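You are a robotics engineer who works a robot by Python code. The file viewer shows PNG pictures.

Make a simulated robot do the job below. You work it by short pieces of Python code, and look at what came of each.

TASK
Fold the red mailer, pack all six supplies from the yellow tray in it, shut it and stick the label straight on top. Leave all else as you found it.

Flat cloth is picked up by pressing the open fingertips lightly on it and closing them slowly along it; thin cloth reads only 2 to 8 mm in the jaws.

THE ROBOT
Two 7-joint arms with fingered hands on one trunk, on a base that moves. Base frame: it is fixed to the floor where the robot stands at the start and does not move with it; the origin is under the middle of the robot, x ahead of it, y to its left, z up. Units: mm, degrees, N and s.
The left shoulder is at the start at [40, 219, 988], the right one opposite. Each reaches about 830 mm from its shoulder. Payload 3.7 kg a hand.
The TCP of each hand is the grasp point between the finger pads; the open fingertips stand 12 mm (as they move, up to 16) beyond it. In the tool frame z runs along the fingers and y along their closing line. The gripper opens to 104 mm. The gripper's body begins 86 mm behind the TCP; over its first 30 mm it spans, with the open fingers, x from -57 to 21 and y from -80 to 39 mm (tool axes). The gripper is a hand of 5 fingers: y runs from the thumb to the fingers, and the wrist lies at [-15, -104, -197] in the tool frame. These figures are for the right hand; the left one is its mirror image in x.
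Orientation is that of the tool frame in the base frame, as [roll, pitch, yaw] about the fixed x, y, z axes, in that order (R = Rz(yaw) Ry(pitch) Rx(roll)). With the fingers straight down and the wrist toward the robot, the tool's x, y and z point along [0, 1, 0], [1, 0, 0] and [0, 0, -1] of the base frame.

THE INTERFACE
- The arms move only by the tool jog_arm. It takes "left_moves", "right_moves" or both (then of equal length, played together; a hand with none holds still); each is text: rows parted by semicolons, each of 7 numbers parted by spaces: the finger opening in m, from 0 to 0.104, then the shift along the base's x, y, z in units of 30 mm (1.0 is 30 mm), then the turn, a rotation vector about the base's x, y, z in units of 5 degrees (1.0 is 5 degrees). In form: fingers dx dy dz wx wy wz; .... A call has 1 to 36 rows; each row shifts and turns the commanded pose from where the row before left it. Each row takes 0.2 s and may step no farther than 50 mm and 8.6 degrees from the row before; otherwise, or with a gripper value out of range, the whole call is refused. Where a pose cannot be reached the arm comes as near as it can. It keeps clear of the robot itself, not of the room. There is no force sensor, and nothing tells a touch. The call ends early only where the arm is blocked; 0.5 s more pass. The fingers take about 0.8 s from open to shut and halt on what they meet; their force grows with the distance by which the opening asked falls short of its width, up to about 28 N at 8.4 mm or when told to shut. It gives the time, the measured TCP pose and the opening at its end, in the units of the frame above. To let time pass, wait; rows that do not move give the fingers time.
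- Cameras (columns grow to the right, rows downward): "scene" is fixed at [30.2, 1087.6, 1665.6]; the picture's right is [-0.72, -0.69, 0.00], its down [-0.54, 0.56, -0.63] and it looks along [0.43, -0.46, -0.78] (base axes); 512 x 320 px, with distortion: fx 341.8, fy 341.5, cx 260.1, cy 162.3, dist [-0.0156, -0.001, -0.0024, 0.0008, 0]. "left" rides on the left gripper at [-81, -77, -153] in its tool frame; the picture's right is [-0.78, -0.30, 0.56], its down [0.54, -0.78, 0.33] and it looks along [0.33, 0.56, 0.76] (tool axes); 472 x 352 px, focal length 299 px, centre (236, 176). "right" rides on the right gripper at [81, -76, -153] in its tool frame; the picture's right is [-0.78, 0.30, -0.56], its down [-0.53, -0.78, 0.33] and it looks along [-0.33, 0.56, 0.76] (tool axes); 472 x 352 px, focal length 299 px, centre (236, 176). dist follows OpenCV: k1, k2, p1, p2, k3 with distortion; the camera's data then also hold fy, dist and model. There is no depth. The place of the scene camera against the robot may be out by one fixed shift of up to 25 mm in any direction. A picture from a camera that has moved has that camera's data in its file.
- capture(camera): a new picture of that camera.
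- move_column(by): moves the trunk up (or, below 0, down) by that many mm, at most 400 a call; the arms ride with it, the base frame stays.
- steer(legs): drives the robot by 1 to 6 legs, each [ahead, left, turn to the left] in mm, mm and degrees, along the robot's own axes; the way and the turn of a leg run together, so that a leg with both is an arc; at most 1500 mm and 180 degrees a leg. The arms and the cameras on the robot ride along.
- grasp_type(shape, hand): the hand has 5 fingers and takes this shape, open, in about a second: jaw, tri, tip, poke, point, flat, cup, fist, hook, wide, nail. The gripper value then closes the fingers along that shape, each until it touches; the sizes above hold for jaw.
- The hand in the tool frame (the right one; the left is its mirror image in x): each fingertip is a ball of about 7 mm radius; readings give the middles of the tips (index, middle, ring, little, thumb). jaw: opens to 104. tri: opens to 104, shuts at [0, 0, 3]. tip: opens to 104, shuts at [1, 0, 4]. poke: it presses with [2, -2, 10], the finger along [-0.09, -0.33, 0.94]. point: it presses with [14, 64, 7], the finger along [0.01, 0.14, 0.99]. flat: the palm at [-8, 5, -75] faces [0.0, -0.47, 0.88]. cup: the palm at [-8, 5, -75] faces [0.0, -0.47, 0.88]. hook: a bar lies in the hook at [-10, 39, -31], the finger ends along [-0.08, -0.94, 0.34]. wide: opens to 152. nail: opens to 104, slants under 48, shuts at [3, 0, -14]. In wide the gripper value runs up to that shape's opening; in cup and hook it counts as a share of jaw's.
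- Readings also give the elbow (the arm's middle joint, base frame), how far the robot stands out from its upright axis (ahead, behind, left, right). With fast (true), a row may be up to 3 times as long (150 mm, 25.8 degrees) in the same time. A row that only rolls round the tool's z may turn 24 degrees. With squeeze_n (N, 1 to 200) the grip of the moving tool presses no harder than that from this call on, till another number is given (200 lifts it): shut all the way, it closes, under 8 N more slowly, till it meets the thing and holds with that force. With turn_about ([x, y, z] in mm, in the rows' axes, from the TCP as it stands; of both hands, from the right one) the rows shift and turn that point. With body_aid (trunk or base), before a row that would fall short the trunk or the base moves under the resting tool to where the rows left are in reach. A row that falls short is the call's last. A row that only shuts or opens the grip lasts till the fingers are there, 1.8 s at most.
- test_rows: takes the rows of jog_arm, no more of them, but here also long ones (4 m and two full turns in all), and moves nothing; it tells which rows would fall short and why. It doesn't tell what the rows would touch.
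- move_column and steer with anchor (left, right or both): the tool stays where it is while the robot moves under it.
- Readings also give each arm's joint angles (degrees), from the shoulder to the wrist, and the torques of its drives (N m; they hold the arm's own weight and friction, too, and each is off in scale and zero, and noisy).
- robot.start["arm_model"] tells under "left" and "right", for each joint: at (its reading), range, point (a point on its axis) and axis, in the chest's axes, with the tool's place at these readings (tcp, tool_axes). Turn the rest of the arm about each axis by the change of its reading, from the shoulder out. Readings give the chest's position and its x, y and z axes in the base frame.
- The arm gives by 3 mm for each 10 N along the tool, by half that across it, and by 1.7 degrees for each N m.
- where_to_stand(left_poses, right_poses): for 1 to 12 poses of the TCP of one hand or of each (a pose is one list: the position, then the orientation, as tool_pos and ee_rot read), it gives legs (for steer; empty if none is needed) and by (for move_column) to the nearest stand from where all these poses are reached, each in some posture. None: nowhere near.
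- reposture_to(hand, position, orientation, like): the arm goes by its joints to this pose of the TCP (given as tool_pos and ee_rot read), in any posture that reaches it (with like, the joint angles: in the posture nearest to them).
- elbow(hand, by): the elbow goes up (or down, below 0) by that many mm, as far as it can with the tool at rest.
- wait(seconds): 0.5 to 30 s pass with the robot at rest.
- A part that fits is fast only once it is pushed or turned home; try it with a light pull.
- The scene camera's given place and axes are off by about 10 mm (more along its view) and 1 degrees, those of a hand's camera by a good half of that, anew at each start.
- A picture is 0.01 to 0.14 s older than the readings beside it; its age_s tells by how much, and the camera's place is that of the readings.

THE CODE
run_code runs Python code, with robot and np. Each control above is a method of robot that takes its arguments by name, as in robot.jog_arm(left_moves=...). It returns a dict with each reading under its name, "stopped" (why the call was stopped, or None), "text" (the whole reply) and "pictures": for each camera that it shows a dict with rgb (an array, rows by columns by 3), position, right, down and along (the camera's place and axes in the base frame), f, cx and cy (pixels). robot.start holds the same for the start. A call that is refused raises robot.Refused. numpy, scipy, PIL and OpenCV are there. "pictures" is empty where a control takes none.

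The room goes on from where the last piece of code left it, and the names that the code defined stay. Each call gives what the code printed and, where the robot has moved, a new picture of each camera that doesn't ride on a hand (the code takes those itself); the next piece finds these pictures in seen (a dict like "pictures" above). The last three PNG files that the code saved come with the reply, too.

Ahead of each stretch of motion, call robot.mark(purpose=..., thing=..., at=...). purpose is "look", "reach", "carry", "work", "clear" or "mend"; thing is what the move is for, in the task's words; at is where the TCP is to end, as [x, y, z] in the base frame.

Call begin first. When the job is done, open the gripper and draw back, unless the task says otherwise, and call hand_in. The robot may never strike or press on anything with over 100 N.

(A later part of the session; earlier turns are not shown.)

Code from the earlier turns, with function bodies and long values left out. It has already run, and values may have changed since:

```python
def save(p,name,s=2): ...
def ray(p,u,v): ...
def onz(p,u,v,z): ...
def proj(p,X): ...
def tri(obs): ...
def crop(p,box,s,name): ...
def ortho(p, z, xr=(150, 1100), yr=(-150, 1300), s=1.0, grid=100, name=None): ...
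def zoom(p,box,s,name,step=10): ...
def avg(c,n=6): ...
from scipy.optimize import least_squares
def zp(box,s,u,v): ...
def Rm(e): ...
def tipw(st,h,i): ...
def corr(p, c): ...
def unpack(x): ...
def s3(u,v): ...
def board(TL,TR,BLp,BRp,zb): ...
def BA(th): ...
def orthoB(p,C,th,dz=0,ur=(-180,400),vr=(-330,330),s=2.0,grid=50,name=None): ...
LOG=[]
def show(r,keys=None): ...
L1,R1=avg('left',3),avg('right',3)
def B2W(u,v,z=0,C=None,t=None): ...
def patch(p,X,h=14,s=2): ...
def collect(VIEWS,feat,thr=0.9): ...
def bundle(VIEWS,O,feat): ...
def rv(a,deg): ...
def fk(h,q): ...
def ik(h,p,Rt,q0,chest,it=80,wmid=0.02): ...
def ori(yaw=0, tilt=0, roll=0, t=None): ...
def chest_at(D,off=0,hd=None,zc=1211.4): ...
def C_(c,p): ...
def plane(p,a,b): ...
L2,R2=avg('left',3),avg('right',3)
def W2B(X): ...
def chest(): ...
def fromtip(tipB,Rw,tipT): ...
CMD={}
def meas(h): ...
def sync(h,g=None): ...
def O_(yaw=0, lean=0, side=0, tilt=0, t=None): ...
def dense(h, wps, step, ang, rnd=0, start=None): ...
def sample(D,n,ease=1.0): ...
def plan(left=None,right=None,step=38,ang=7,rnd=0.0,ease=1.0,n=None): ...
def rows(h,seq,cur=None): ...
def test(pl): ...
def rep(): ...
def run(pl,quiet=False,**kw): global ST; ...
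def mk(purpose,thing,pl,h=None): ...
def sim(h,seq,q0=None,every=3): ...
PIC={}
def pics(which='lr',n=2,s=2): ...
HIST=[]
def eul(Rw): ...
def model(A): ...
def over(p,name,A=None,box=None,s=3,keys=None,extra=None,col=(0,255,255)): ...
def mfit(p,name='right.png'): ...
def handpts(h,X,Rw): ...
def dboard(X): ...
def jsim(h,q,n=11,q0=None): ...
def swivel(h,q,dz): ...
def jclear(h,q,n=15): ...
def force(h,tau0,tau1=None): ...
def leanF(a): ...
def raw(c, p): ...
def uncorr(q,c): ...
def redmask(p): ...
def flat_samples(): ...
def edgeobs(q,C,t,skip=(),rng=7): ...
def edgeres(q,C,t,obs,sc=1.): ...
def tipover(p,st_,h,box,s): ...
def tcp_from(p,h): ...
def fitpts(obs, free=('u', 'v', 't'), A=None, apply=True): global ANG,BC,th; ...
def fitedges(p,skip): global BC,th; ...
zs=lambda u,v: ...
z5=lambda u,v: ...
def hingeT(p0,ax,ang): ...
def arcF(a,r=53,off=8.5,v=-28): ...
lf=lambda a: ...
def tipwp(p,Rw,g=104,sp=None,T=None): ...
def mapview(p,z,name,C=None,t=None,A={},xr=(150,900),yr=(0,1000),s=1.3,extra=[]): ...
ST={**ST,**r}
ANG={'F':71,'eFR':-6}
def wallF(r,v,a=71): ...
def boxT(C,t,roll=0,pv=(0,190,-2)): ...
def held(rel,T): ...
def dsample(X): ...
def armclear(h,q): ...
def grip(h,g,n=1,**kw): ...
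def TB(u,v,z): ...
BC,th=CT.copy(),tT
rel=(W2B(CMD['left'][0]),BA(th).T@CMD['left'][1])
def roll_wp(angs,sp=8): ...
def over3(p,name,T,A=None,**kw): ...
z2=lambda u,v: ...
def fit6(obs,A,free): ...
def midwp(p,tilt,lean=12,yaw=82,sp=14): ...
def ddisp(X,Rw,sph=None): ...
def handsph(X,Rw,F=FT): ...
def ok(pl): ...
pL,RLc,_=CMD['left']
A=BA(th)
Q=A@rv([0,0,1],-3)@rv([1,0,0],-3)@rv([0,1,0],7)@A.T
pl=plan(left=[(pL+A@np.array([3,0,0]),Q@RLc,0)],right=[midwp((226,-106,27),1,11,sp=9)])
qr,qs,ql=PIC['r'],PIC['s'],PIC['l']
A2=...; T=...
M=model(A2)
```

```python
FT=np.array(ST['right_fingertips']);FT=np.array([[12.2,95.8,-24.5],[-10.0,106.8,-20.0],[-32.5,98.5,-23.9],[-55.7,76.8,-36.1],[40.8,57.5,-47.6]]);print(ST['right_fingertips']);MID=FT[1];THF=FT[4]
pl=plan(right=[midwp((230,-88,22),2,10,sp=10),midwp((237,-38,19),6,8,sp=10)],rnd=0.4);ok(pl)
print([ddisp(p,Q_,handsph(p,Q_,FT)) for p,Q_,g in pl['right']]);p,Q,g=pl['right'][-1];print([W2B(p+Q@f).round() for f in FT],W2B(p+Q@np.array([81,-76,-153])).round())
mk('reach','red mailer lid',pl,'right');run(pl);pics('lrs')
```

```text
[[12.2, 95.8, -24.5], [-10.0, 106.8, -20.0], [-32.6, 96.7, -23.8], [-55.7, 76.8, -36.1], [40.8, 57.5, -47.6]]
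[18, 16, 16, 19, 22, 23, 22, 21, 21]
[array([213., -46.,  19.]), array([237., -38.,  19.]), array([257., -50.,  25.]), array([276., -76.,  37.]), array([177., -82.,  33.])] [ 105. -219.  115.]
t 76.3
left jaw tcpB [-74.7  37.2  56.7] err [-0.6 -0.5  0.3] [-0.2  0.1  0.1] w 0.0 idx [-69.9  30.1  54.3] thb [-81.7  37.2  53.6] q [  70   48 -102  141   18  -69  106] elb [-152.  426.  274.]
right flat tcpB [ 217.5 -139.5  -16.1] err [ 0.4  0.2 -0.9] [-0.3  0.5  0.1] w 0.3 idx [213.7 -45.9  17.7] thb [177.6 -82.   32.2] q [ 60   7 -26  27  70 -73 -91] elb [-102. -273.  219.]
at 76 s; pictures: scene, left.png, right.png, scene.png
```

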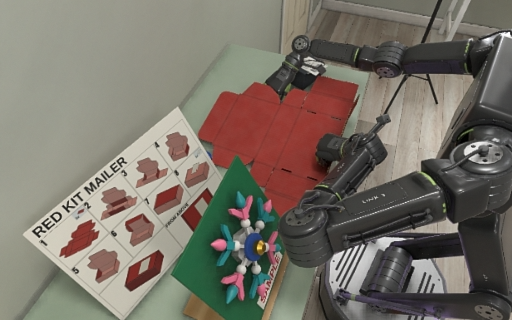

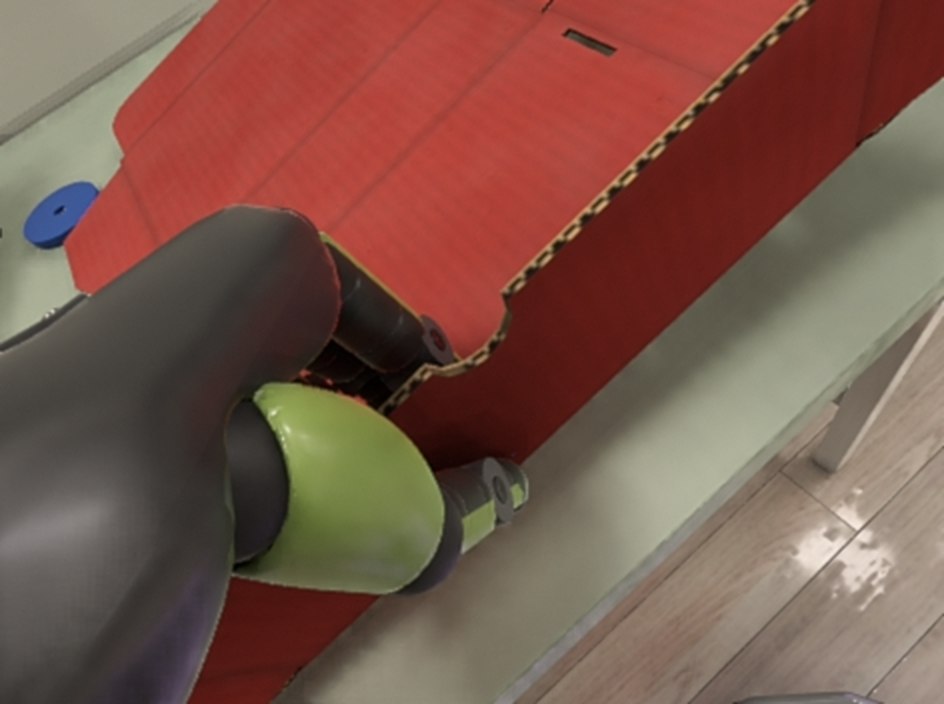

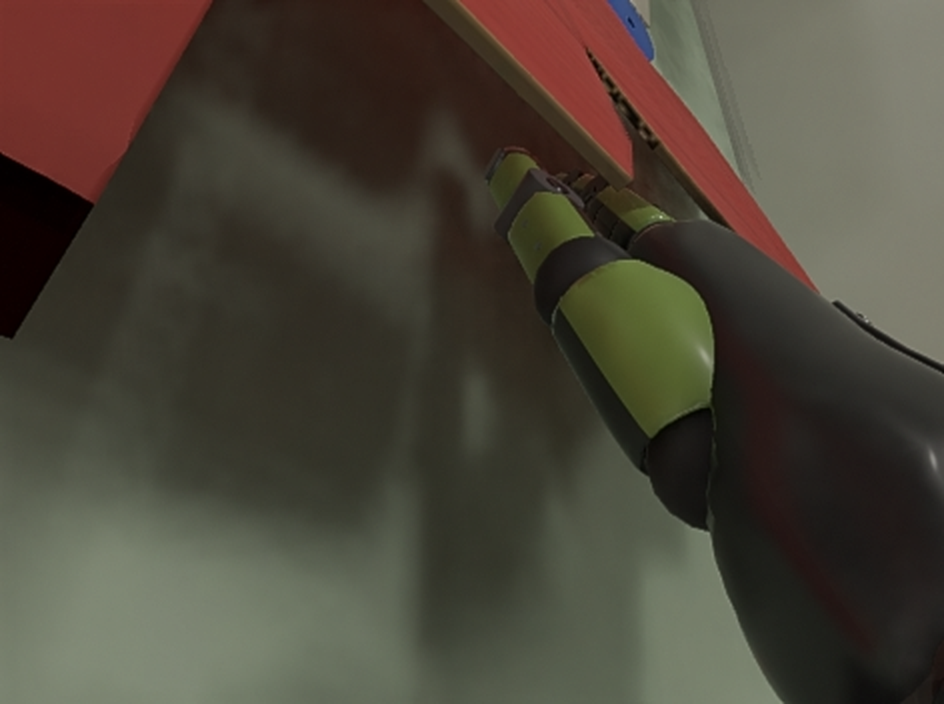

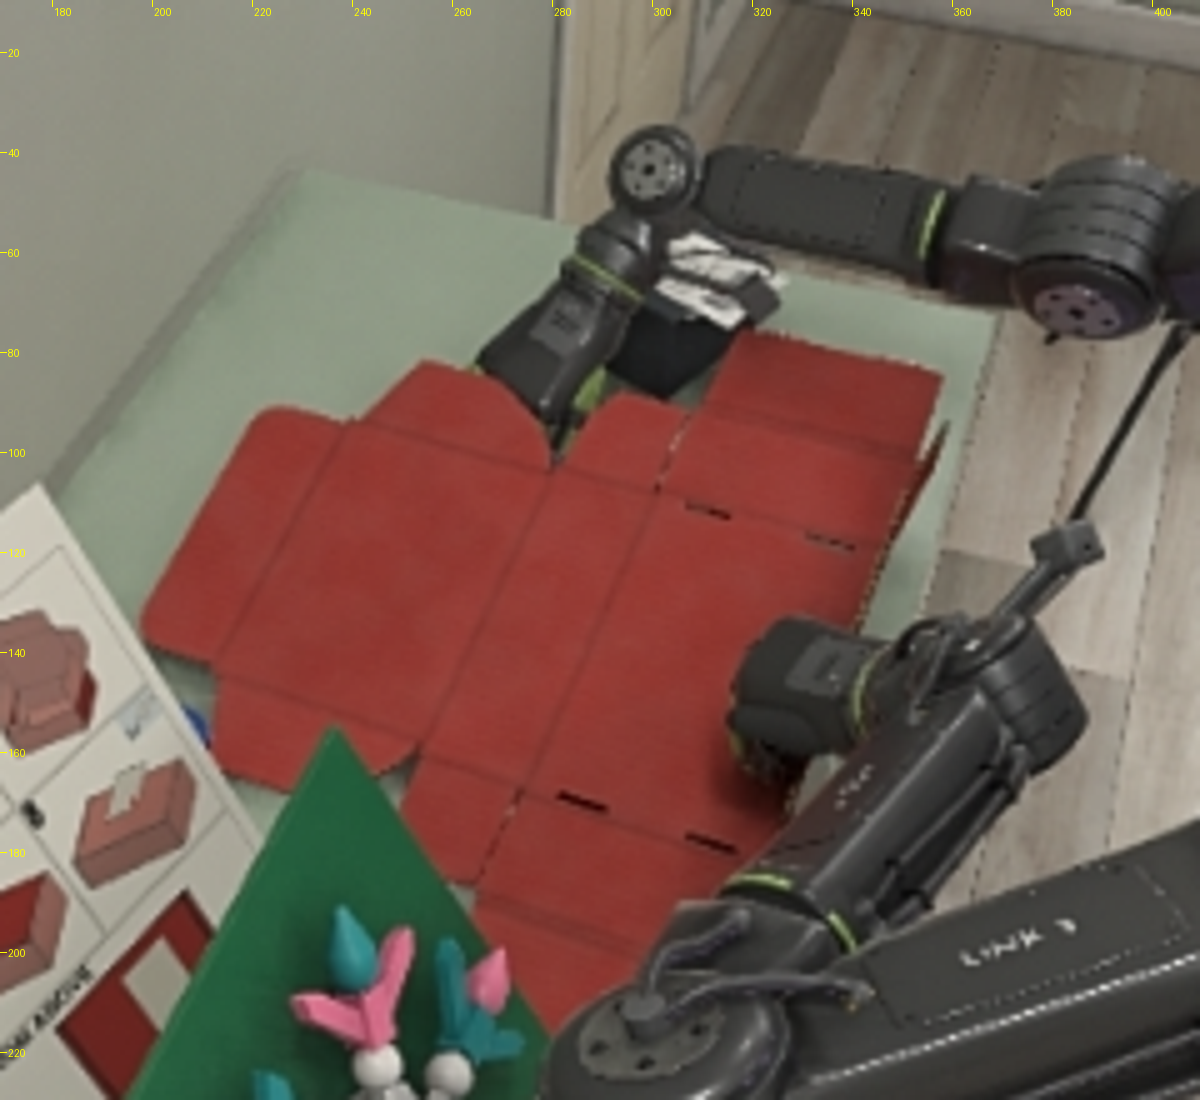

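```python
A=BA(th);RLp=A@rv([0,0,1],2)@rel[1]
wl=[(*held(rel,boxT(BC,th,-a)),0,9) for a in(10,4)]+[(B2W(rel[0][0],rel[0][1],12),RLp,0,7),(B2W(rel[0][0],rel[0][1],5),RLp,0,4)]
pl=plan(left=wl,right=[midwp((228,-58,30),6,8,sp=10)],rnd=0.4,ang=3);ok(pl)
print([ddisp(p,Q_,handsph(p,Q_,FT)) for p,Q_,g in pl['right']])
mk('work','set red mailer base down',pl,'left');run(pl);pics('lrs');print(ST['left_fingertips'])
```

```text
[21, 22, 22, 23, 23, 24, 24, 25, 26, 27, 27]
t 79.7
left jaw tcpB [-78.9  25.9  12.4] err [-1.8 -1.6  7.4] [-0.1 -0.5  0. ] w 0.0 idx [-74.   20.5   8. ] thb [-86.5  26.8   9.1] q [  64   28 -108  134   10  -99  105] elb [-111.  330.  227.]
right flat tcpB [ 208.5 -157.8   -3.9] err [0.3 1.9 0.3] [-0.1  0.3 -0.1] w 0.3 idx [204.8 -64.2  30.2] thb [ 168.6 -100.3   44.5] q [ 57  11 -25  35  70 -76 -88] elb [-116. -293.  205.]
[[-4.9, 4.8, 5.1], [11.1, 4.4, 4.3], [27.3, -1.0, -1.3], [42.4, 2.4, -11.5], [0.1, -8.0, 2.3]]
at 80 s; pictures: scene, left.png, right.png, scene.png
```

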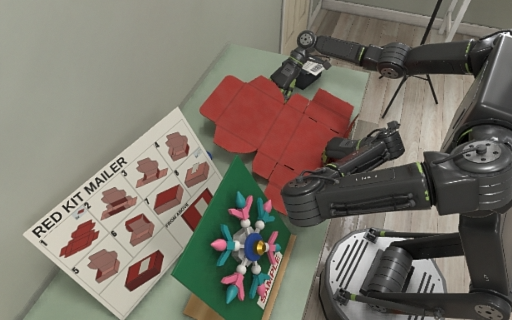

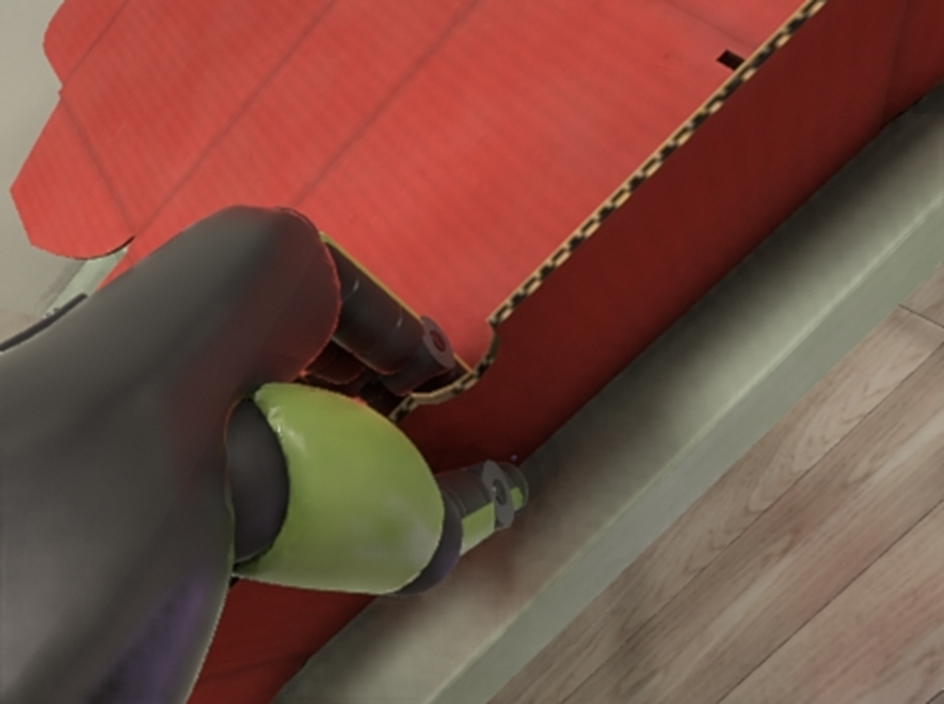

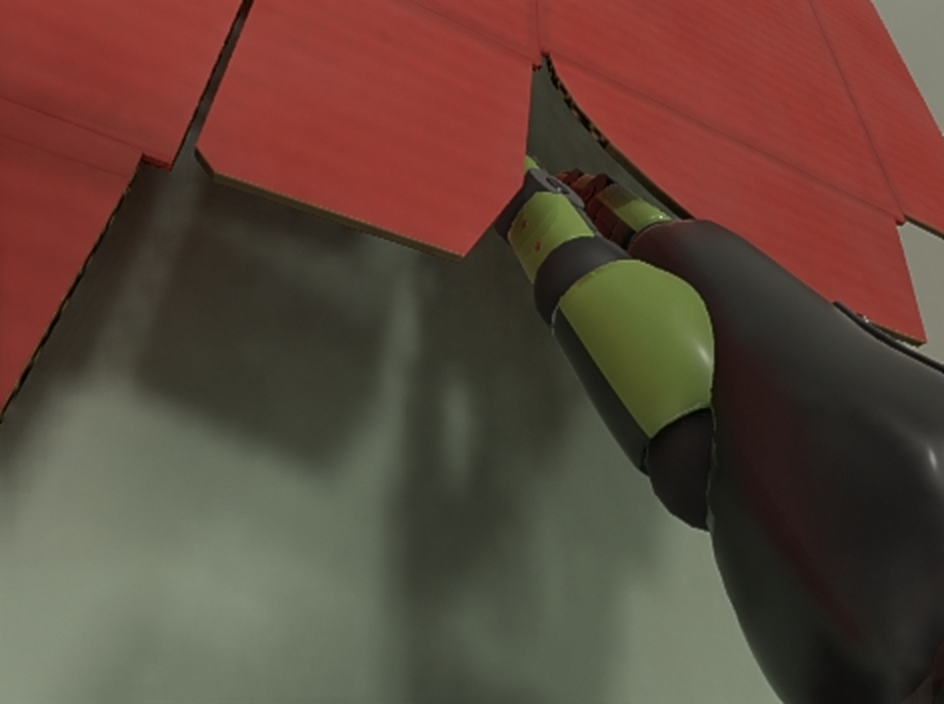

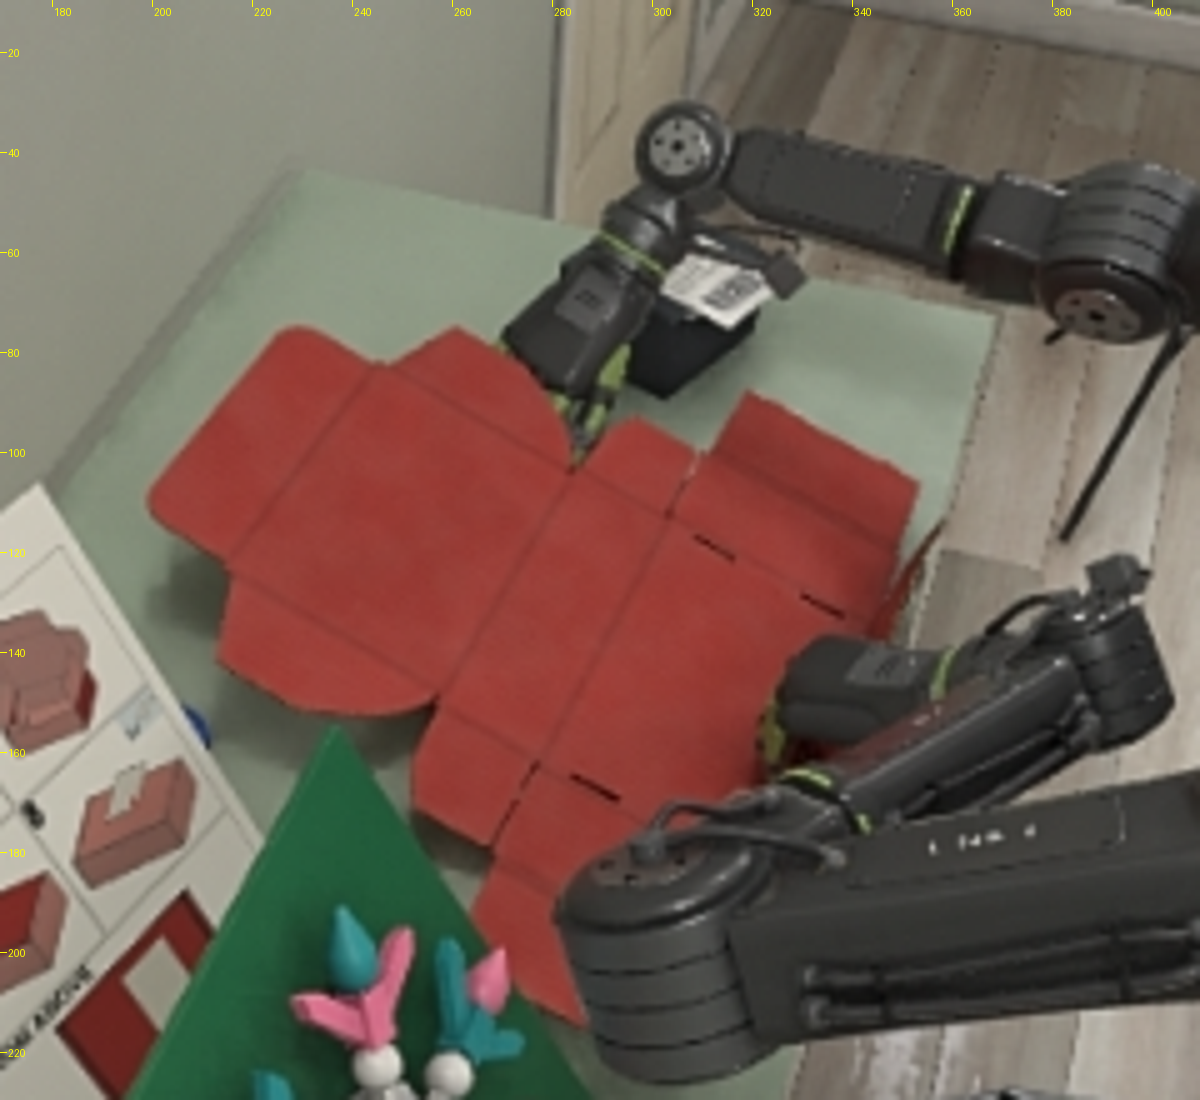

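```python
qr,qs,ql=PIC['r'],PIC['s'],PIC['l']
T,A2=fit6([(qs,('iR',10),zs(748,391)),(qs,('iR',1),zs(919,484)),(qr,('eBR',3),z2(463,256)),(qr,('oR',2),z2(172,166)),(qr,('lid',0),z2(543,53)),(qr,('dR',5),z2(922,343)),(qr,('lid',1),z2(905,218)),(qs,('eBR',3),zs(637,417)),(qs,('dR',5),zs(456,326)),(qs,(40.5,-111.5,0),zs(715,547)),(qs,(-40.5,-111.5,0),zs(823,604)),(qs,(40.5,111.5,0),zs(595,787)),(qs,('lid',2),zs(228,568)),(qs,('dL',5),zs(217,658)),(ql,('dL',5),z2(11,191)),(ql,('lid',3),z2(133,237)),(qs,('lid',3),zs(439,692))],{**ANG,'iR':10},('B','lid','oR','iR','dR','dL','eBR'))
M=model(A2)
for k in('base','dR','eBR','lid','iR'): print(k,W2B(M[k]@T[1].T+T[0]).round().astype(int).tolist())
print([((tipw(ST,'right',i)-T[0])@T[1]).round() for i in range(5)])
over3(qs,'scene.png',T,A2,box=(180,40,400,220),s=5)
```

```text
[ -2.5  11.8  24.    1.6 -15.4   6.7   1.7   2.3  -0.4   4.1   5.1  -1.5
   0.3] [ 0.2  0.3  1.   0.3  0.4  0.3  0.4  0.  -1.9 -1.2 -0.2 -0.2  0.6  3.4
  0.3  0.3  0.5  0.   0.4  0.5  0.2  0.5  0.4 -0.3 -0.7 -1.2 -0.1  0.1
 -0.  -0.   0.1  0.6  0.5  0.   0.   0.  -0.  -0.1  0.1 -0.   0. ]
base [[-62, -113, 2], [-90, 119, 5], [57, 136, 46], [85, -96, 43]]
dR [[154, -78, 65], [159, -93, 68], [171, -107, 72], [191, -120, 80], [220, -132, 91], [270, -126, 109], [286, -62, 112]]
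eBR [[89, -92, 44], [97, -162, 44], [100, -165, 45], [144, -159, 58], [154, -133, 62], [150, -85, 64]]
lid [[152, -78, 64], [293, -62, 115], [267, 151, 117], [126, 135, 67]]
iR [[-49, -190, 2], [-40, -259, 6], [-24, -257, 10], [-22, -260, 11], [2, -257, 17], [2, -254, 17], [54, -248, 32], [55, -251, 32], [79, -248, 39], [80, -245, 39], [96, -243, 44], [91, -173, 41]]
[array([ 192., -100.,  -45.]), array([216., -95., -53.]), array([ 235., -110.,  -52.]), array([ 253., -137.,  -43.]), array([ 157., -131.,  -20.])]
at 80 s; pictures: scene.png
```

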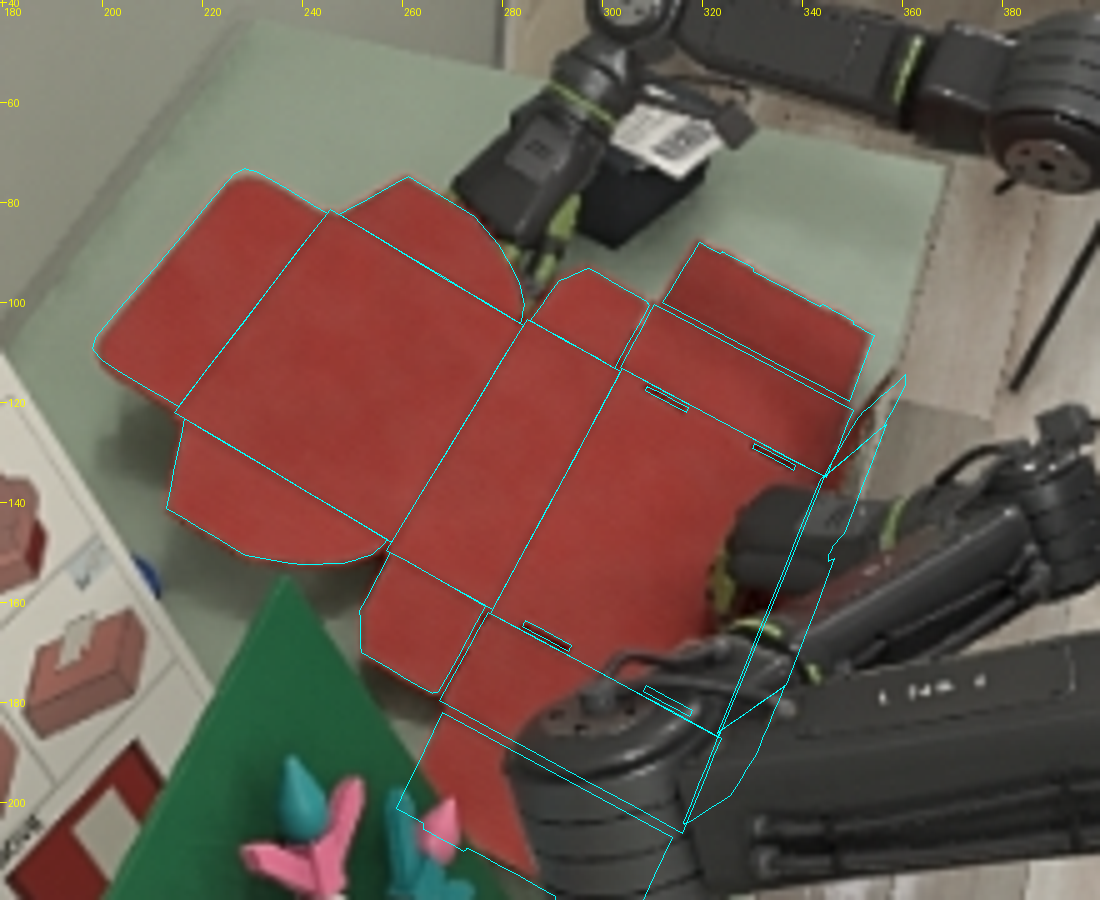

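```python
RH=O_(-4,0);p0=W2B(CMD['left'][0])
pl=plan(left=[(B2W(p0[0],p0[1],13),None,0,8),(B2W(-76,24,22),None,26,8),(B2W(-68,0,34),RH,44,14),(B2W(-66,-20,28),RH,44,12),(B2W(-66,-20,2),RH,44,6)],rnd=0.4);ok(pl)
mk('work','hold red mailer base down',pl,'left');run(pl,squeeze_n=200);pics('lrs');print(ST['left_fingertips'])
```

```text
t 82.6
left jaw tcpB [-63.  -22.3  14.4] err [ 3.  -2.3 12.4] [-0.6 -2.2  0.5] w 42.4 idx [-35.7 -28.8  11.4] thb [-93.  -20.5   9.8] q [  65   19 -100  124   22  -99  103] elb [-91. 283. 225.]
right flat tcpB [ 206.5 -158.    -3.9] err [-1.7  1.7  0.3] [-0.3  0.4 -0.1] w 0.3 idx [202.9 -64.3  29.9] thb [ 166.2 -101.    43.3] q [ 57  11 -25  35  70 -76 -88] elb [-113. -290.  205.]
[[-4.7, 27.5, 4.1], [11.3, 27.0, 2.8], [26.9, 30.4, 0.1], [43.1, 30.4, -11.9], [0.0, -30.2, 3.5]]
at 83 s; pictures: scene, left.png, right.png, scene.png
```

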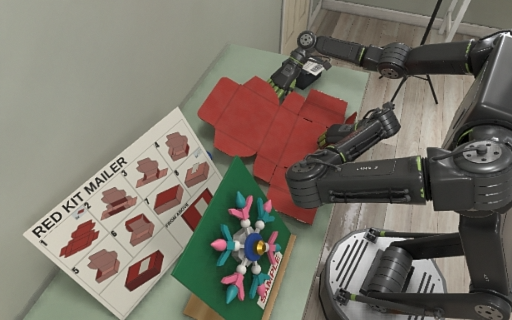

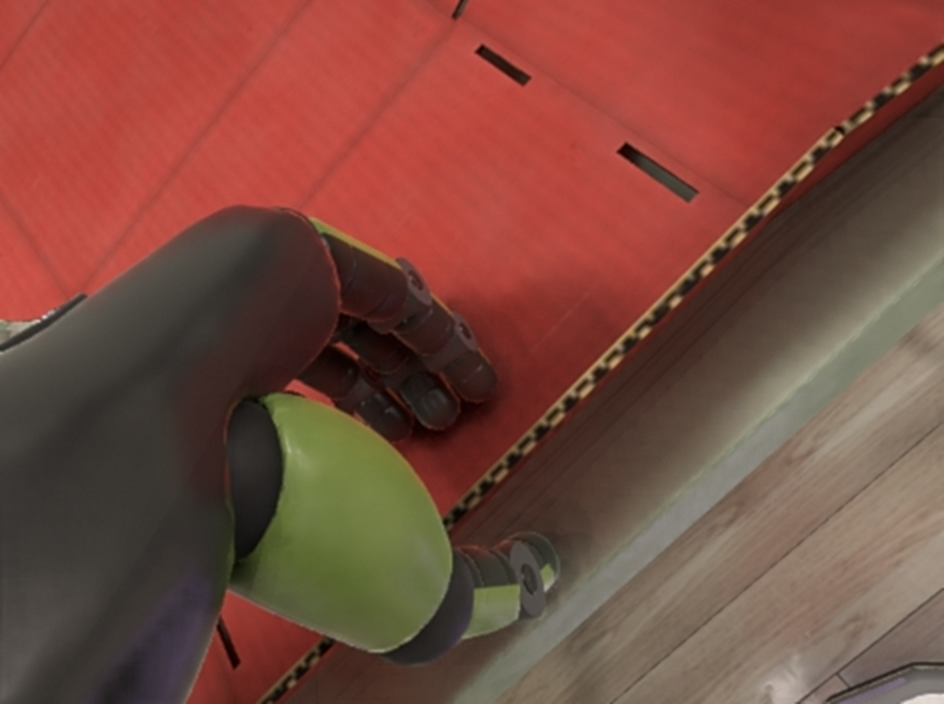

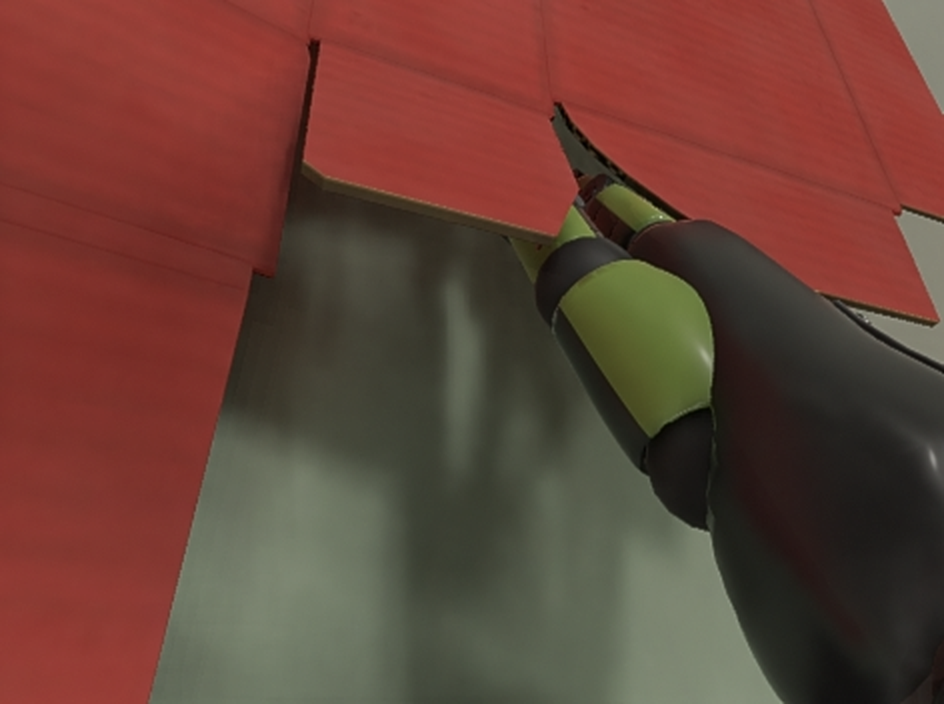

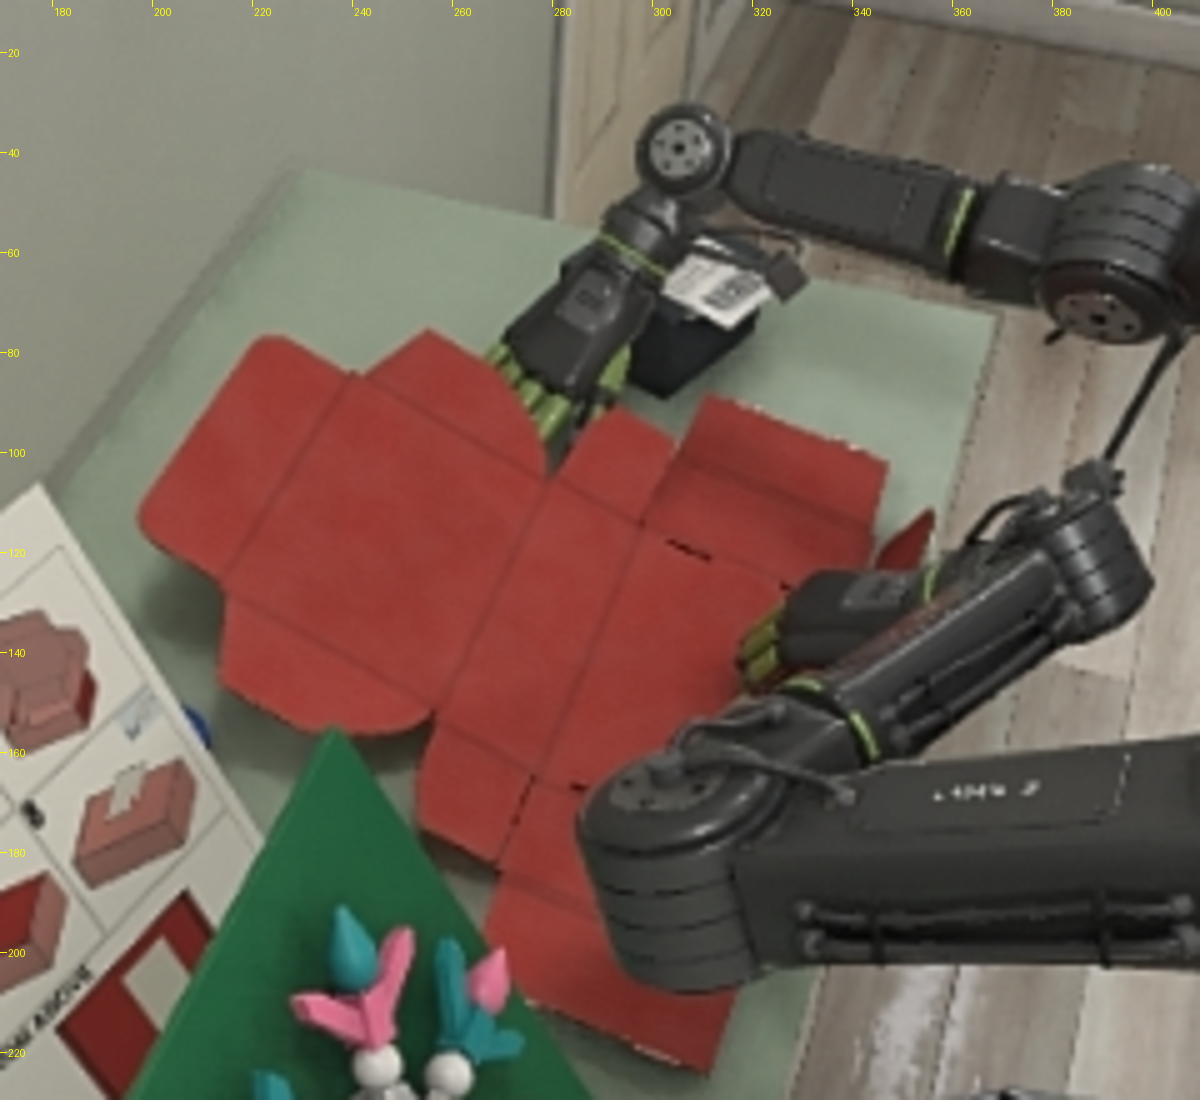

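```python
qr,qs,ql=PIC['r'],PIC['s'],PIC['l']
T,A2=fit6([(qs,('iR',10),zs(709,394)),(qs,('iR',1),zs(888,463)),(qs,('iL',1),zs(711,1075)),(qr,('eBR',3),z2(556,238)),(qr,('oR',2),z2(275,274)),(qr,('lid',0),z2(556,103)),(qr,('dR',5),z2(938,321)),(qr,('lid',1),z2(903,207)),(qr,('eBR',0),z2(318,41)),(qs,('eBR',3),zs(617,408)),(qs,('dR',5),zs(428,329)),(qs,(40.5,-111.5,0),zs(690,549)),(ql,(40.5,-111.5,0),z2(503,65)),(ql,(-40.5,-111.5,0),z2(658,172)),(ql,(78,-116,0),z2(455,18)),(qs,('lid',2),zs(222,588)),(qs,('dL',5),zs(217,677)),(qs,('lid',3),zs(435,708))],{**ANG,'B':20},('B','lid','oR','iR','dR','dL','eBR','oL'))
M=model(A2)
for k in('base','dR','eBR','lid','iR'): print(k,W2B(M[k]@T[1].T+T[0]).round().astype(int).tolist())
print([((tipw(ST,'right',i)-T[0])@T[1]).round() for i in range(5)]);print([((tipw(ST,'left',i)-T[0])@T[1]).round() for i in range(5)])
print(ST['left_joint torques'],LOG[-2]['left_joint torques'],LOG[-1]['text'][-500:])
over3(qs,'scene.png',T,A2,box=(180,40,400,230),s=5);over3(ql,'left.png',T,A2,s=2)
```

```text
[ 6.9  4.8 15.2  0.3 -8.2 11.1 13.9  1.1  0.5 -0.5 10.   5.9 18.5  1.5] [-0.4  0.5  0.8 -0.3 -0.3 -0.2  1.   0.4  0.2  0.1 -1.5 -1.3 -0.1 -0.1
  0.8  2.9  4.1 -0.7  0.3 -0.3  0.6 -0.1  0.4  0.2  0.8  1.5 -0.1 -0.2
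  1.9  2.7 -0.4 -0.2  1.4  0.5  1.   0.8 -0.1  0.   0.  -0.   0.2  0.1
  0.4  0. ]
base [[-45, -125, 5], [-90, 105, 3], [59, 134, 25], [104, -95, 27]]
dR [[169, -72, 55], [175, -87, 59], [186, -99, 66], [206, -111, 77], [235, -120, 91], [283, -111, 112], [296, -46, 110]]
eBR [[107, -91, 29], [111, -158, 50], [114, -160, 52], [157, -151, 69], [167, -125, 67], [166, -79, 53]]
lid [[167, -72, 54], [303, -45, 113], [261, 165, 111], [126, 138, 52]]
iR [[-27, -201, 7], [-11, -268, 8], [5, -265, 11], [7, -268, 11], [31, -263, 14], [32, -260, 14], [84, -250, 22], [86, -252, 22], [110, -247, 26], [110, -244, 26], [127, -241, 28], [116, -172, 28]]
[array([ 179., -106.,  -12.]), array([ 204., -103.,  -17.]), array([ 223., -119.,  -13.]), array([ 237., -147.,   -2.]), array([ 138., -135.,    7.])]
[array([-48., -25.,   3.]), array([-45.,  -9.,   4.]), array([-37.,   5.,   5.]), array([-32.,  21.,  17.]), array([-103.,   -6.,    9.])]
[2.19, 0.33, -1.8, -0.14, 2.16, 1.23, -0.02] [5.62, 0.93, 0.65, 0.71, 0.8, 0.24, -0.03] .3, 56.6, -46.7]]
right_joint angles: [57.2, 10.9, -25.4, 35.2, 69.8, -75.7, -87.8]
right_joint torques: [27.21, 0.2, 2.21, 8.16, 1.47, 0.2, 0.11]
right_elbow: [349.5, 131.4, 1058.9]
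left joints allow a turn about the tool's z of: [80.0, -70.0]
trunk travel left (down, up): [-449.0, 22.0]
robot x, y, heading: [-8.4, 339.4, 10.7]
stands out: [694.0, 308.0, 367.0, 335.0]
chest position: [-6.3, 338.0, 1212.0]
chest axes: [[0.9824, 0.1868, -0.0009], [-0.1868, 0.9824, -0.0002], [0.0009, 0.0004, 1.0]]
at 83 s; pictures: scene.png, left.png
```

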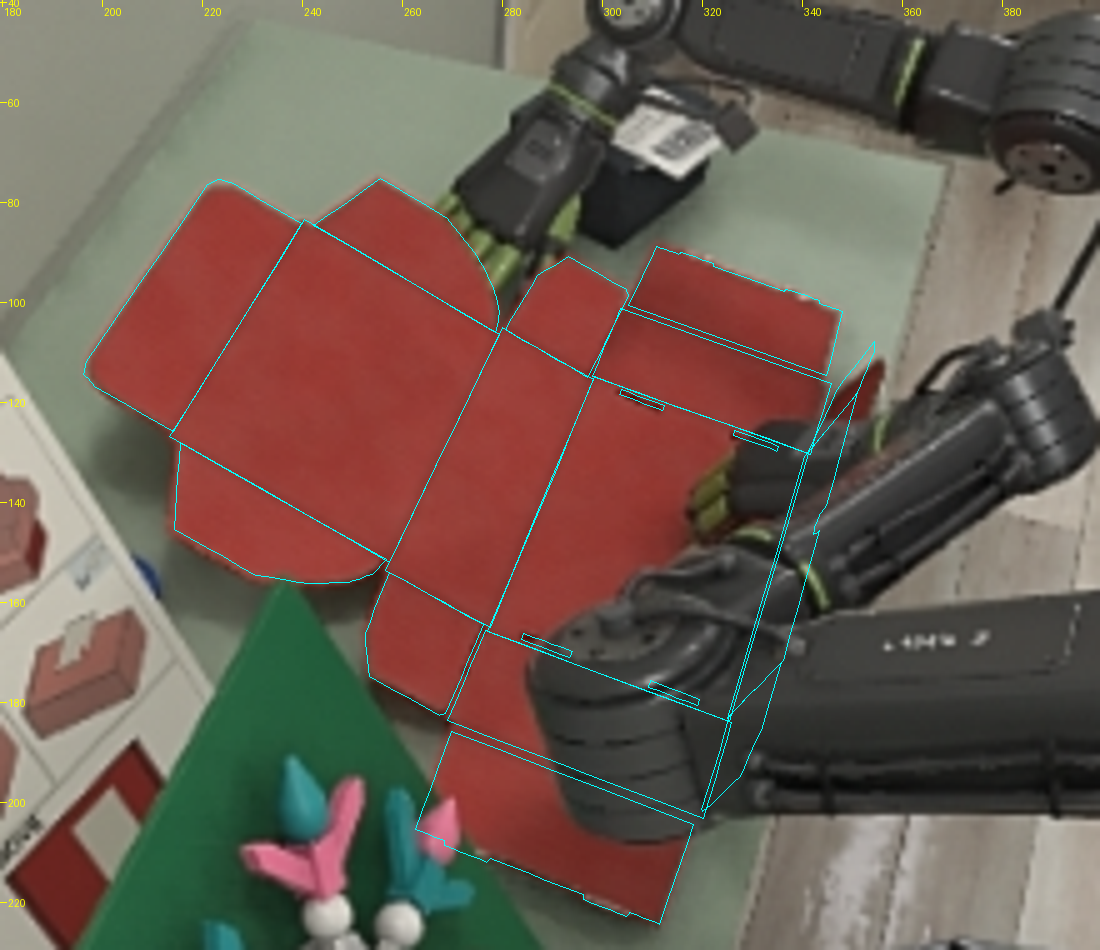

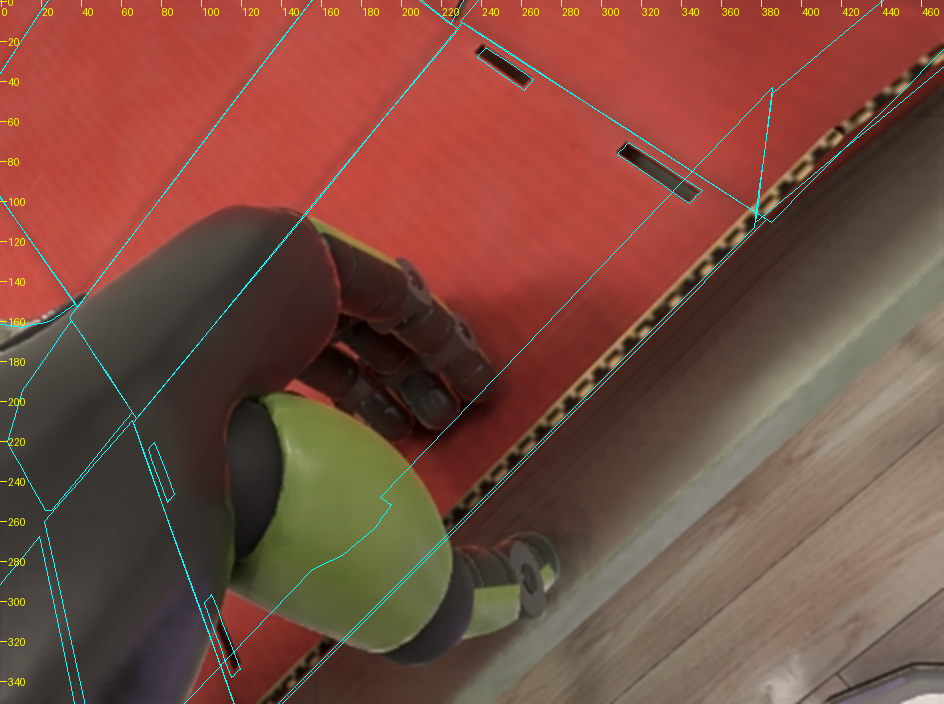

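```python
BC=B2W(7.5,4.8,0);th+=np.radians(11.1);print(BC,np.degrees(th));rep()
RH=O_(-9,3);LI=np.array([-5.8,43,4.1])
pl=plan(left=[(CMD['left'][0]+[0,0,15],None,44,8),(B2W(-45,-27,15)-RH@LI,RH,72,8),(B2W(-45,-27,-1.5)-RH@LI,RH,72,5)],rnd=0.3);ok(pl)
mk('mend','hold red mailer base down',pl,'left');run(pl);pics('lrs');print(ST['left_fingertips'])
ANG={'F':71,'B':30,'eBR':20,'dR':10}
over(PIC['l'],'left.png',s=2);over(PIC['r'],'right.png',s=2);over(PIC['s'],'scene.png',box=(180,40,400,230),s=5)
```

```text
[403.81319423 444.89473906 853.55243067] 23.53780490732042
left jaw tcpB [-74.4 -13.1  14.4] err [ 2.5 -2.9 12.4] [-1.  -2.   0.5] w 42.4 idx [-48.9 -24.6  11.4] thb [-103.5   -5.5    9.8] q [  65   19 -100  124   22  -99  103] elb [-43. 292. 225.]
right flat tcpB [ 163.9 -198.    -3.9] err [-1.3  2.   0.3] [-0.2  0.4 -0.1] w 0.3 idx [ 178.5 -105.4   29.9] thb [ 135.4 -134.4   43.3] q [ 57  11 -25  35  70 -76 -88] elb [-175. -266.  205.]
t 84.7
left jaw tcpB [-86.6 -18.5  12.5] err [ 0.1 -3.9 12.1] [-0.2 -2.2  0.4] w 74.7 idx [-44.7 -30.3  12.6] thb [-130.2  -12.1    6. ] q [  62   14 -102  123   19 -108  110] elb [-53. 264. 211.]
right flat tcpB [ 164.  -198.5   -3.9] err [-1.3  1.6  0.3] [-0.2  0.4 -0.1] w 95.9 idx [ 178.6 -107.1   28.8] thb [ 134.3 -134.8   43. ] q [ 57  11 -25  35  70 -76 -88] elb [-175. -266.  205.]
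[[-5.5, 43.0, 3.8], [11.7, 47.9, 3.2], [27.6, 43.1, 0.4], [42.9, 45.2, -13.0], [-0.3, -44.5, 2.5]]
at 85 s; pictures: scene, left.png, right.png, scene.png
```

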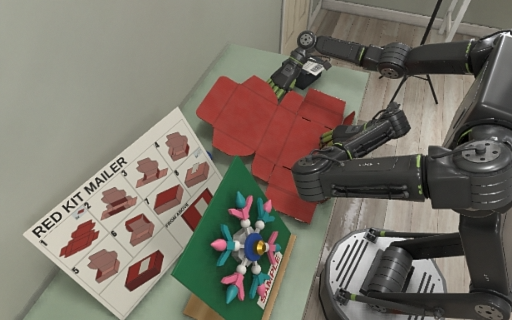

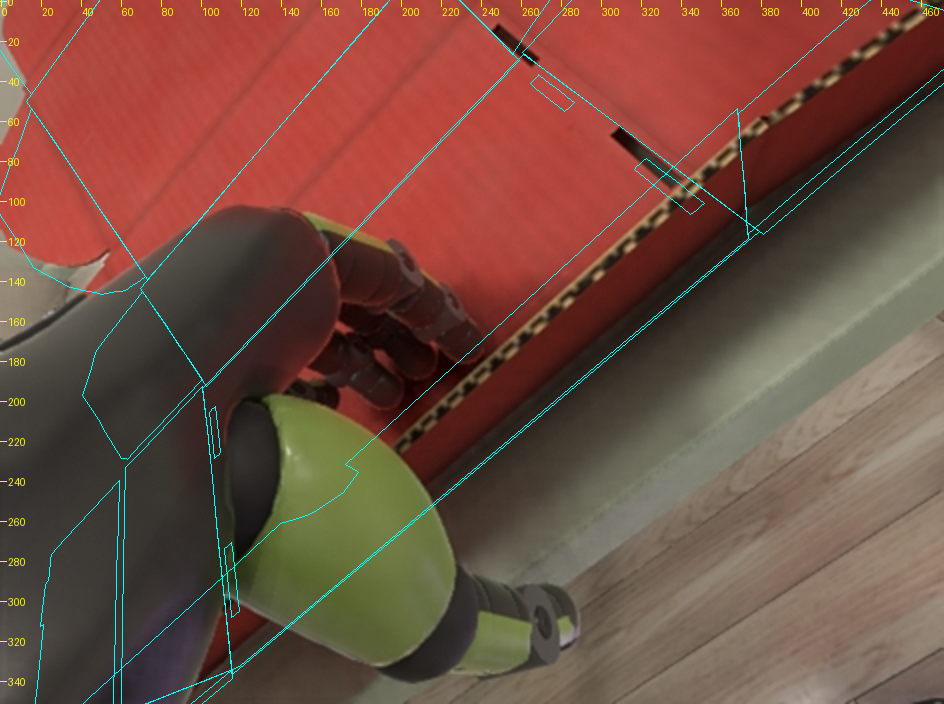

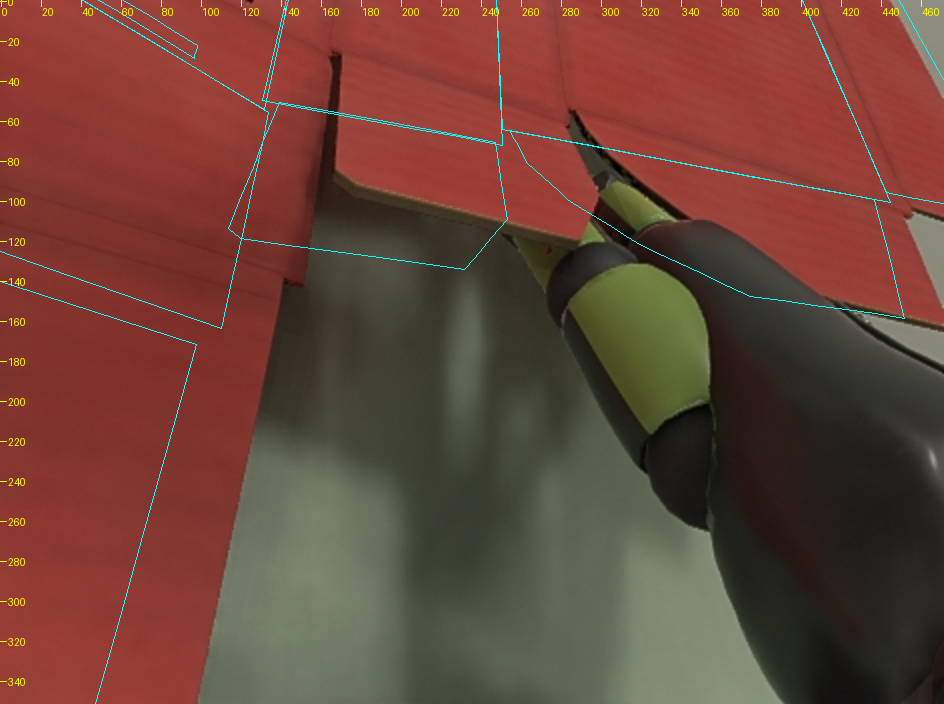

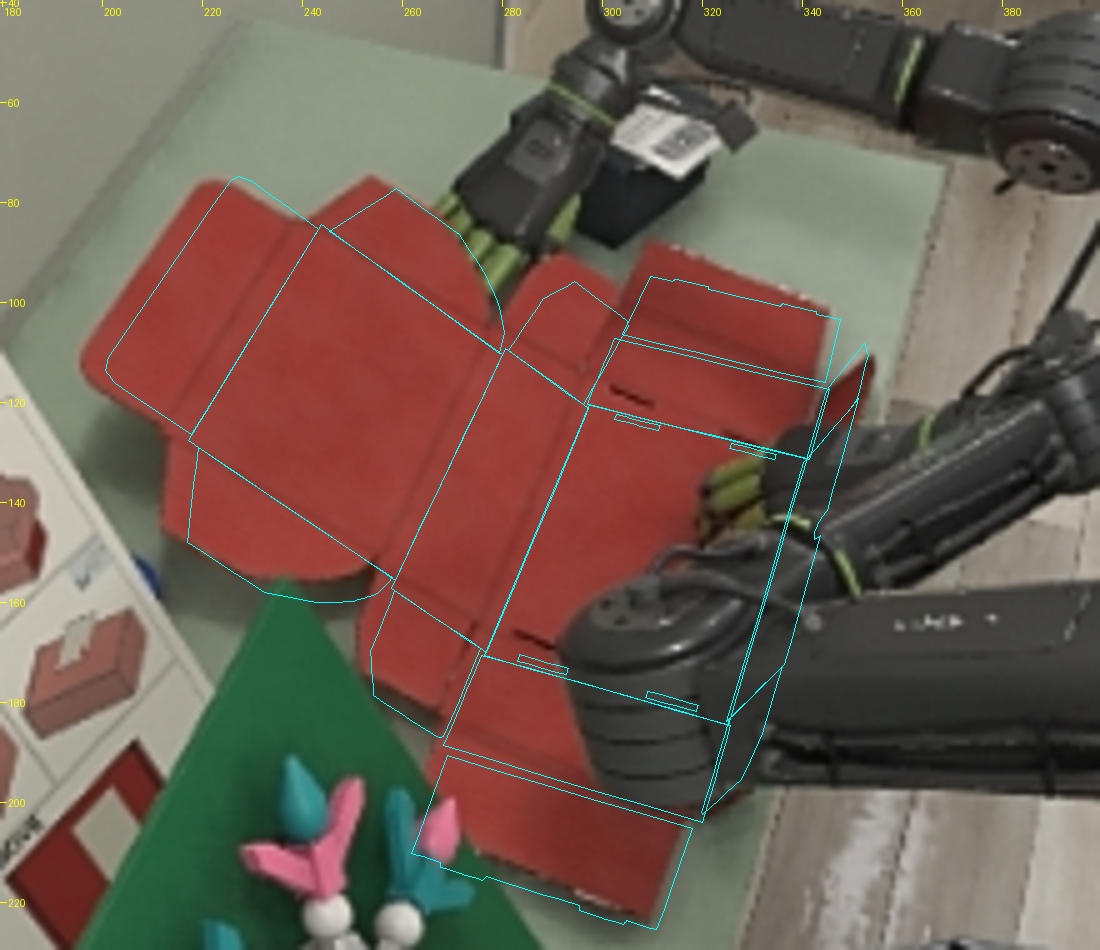

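```python
ALL=[robot.start]+LOG
def greg(h,q):
    x,Rr,ps,ax=fk(h,q);g=np.array([0,0,-9.81]);cols=[]
    def col(p,n): return np.array([-(np.cross(ax[j],(p-ps[j])/1000)@g) if j<n else 0 for j in range(7)])
    cols=[col((ps[1]+ps[3])/2,3),col(ps[3],3),col((ps[3]+ps[5])/2,5),col(ps[5],5),col(x+Rr@[0,-50,-130],7)]
    for e in np.eye(3): cols.append(col(x+Rr@e*100,7)-col(x,7))
    return np.array(cols).T
def gfit(h,idx):
    Xs=[greg(h,ALL[i][h+'_joint angles']) for i in idx];Y=[np.array(ALL[i][h+'_joint torques']) for i in idx];w=np.array([1,1,1.5,1.5,4,4,6])
    def res(x): return np.r_[np.concatenate([((X@x[:8])*(1+x[8:15])+x[15:]-y)*w for X,y in zip(Xs,Y)]),x[8:15]/0.08,x[15:]*w/0.8,(x[:8]-[1.5,1,1,1,1,0,0,0])/1.0]
    s=least_squares(res,np.r_[1.5,1,1,1,1,np.zeros(17)],loss='soft_l1');return s.x,np.sqrt(np.mean(s.fun[:7*len(idx)].reshape(-1,7)**2,0))/w
def fext(h,r=None,at=None):
    r=ST if r is None else r;x=GP[h];q=r[h+'_joint angles'];d=(np.array(r[h+'_joint torques'])-x[15:])/(1+x[8:15])-greg(h,q)@x[:8]
    p,Rr,ps,ax=fk(h,q);p=p+Rr@np.array([0,0,0] if at is None else at,float);J=np.cross(ax,p-ps)/1000;w=np.array([1,1,1.5,1.5,4,4,6])[:,None]
    return (chest()[1]@np.linalg.lstsq(J*w,-d*w[:,0],rcond=None)[0])@BA(th)
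print([(i,r['clock']) for i,r in enumerate(ALL)])
GP={}
cl=[r['clock'] for r in ALL];ix=lambda ts:[i for i,c in enumerate(cl) if any(abs(c-t)<0.05 for t in ts)]
GP['right'],e=gfit('right',ix([0,22.5,23.3,35.9,40.7,48.8,60.1,61.4,64.9,67.4,73.5]));print(GP['right'][:8].round(2),e.round(2))
GP['left'],e=gfit('left',ix([0,22.5,60.1,61.4,64.9,67.4,71.0,73.5,76.3]));print(GP['left'][:8].round(2),e.round(2))
for r in ALL: print(r['clock'],'L',fext('left',r).round(1),'R',fext('right',r,r['right_fingertips'][0]).round(1))
```

```text
[(0, 0.0), (1, 22.5), (2, 23.3), (3, 26.4), (4, 28.3), (5, 32.0), (6, 34.3), (7, 35.9), (8, 40.7), (9, 45.6), (10, 48.8), (11, 60.1), (12, 61.4), (13, 64.9), (14, 67.4), (15, 71.0), (16, 73.5), (17, 76.3), (18, 79.7), (19, 82.6), (20, 84.7)]
[ 1.82  1.77  1.17  0.85  0.95 -0.1   0.1   0.09] [0.37 0.45 0.21 0.24 0.06 0.05 0.05]
[1.61 1.22 0.82 0.59 0.96 0.07 0.19 0.4 ] [0.35 0.46 0.2  0.15 0.08 0.07 0.06]
0.0 L [ 0.  -0.1 -0.2] R [-0.6  0.1  0.5]
22.5 L [ 0.2 -0.3 -0.3] R [ 2.4  0.5 -0.9]
23.3 L [-1.   1.1  5.5] R [ 0.7  0.2 -0.2]
26.4 L [ 0.4 -0.9  5.6] R [-5.  -0.2 -0.1]
28.3 L [-0.8  4.2 15.3] R [ 1.7  0.9 -1. ]
32.0 L [-1.1  1.8 14.4] R [-2.8  0.   0.3]
34.3 L [-1.2  1.6 14.2] R [ 0.4  0.3 -0.5]
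35.9 L [-0.9  1.4 13.9] R [ 0.   0.2 -0. ]
40.7 L [-1.7  2.6 13.6] R [ 1.3  0.6 -0.4]
45.6 L [ 1.2  3.5 12.9] R [-14.3  -1.6  13.5]
48.8 L [ 0.7  2.1 14.3] R [-0.9 -0.7  1.4]
60.1 L [ 0.  -0.3 -0.3] R [-0.4 -0.7  0.4]
61.4 L [0.3 0.  0.9] R [-0.4 -0.6  0.4]
64.9 L [-0.3 -0.2  0.4] R [ 0.  -0.3 -0. ]
67.4 L [-0.2  0.3  0.2] R [-0.   0.1  0. ]
71.0 L [ 0.2  0.4 -0.1] R [-0.3 -0.2  0.1]
73.5 L [0.1 0.7 0.5] R [-0.1  0.  -0.4]
76.3 L [ 0.2  0.  -0.5] R [ 0.5  1.1 -1.1]
79.7 L [-1.8  1.2 15.7] R [ 0.6  0.5 -1.4]
82.6 L [ 0.8  4.  27.4] R [-0.2  0.4 -4. ]
84.7 L [-0.5  4.2 26.1] R [ 0.2  0.5 -4.3]
at 85 s; pictures: none, as the robot has not moved
```

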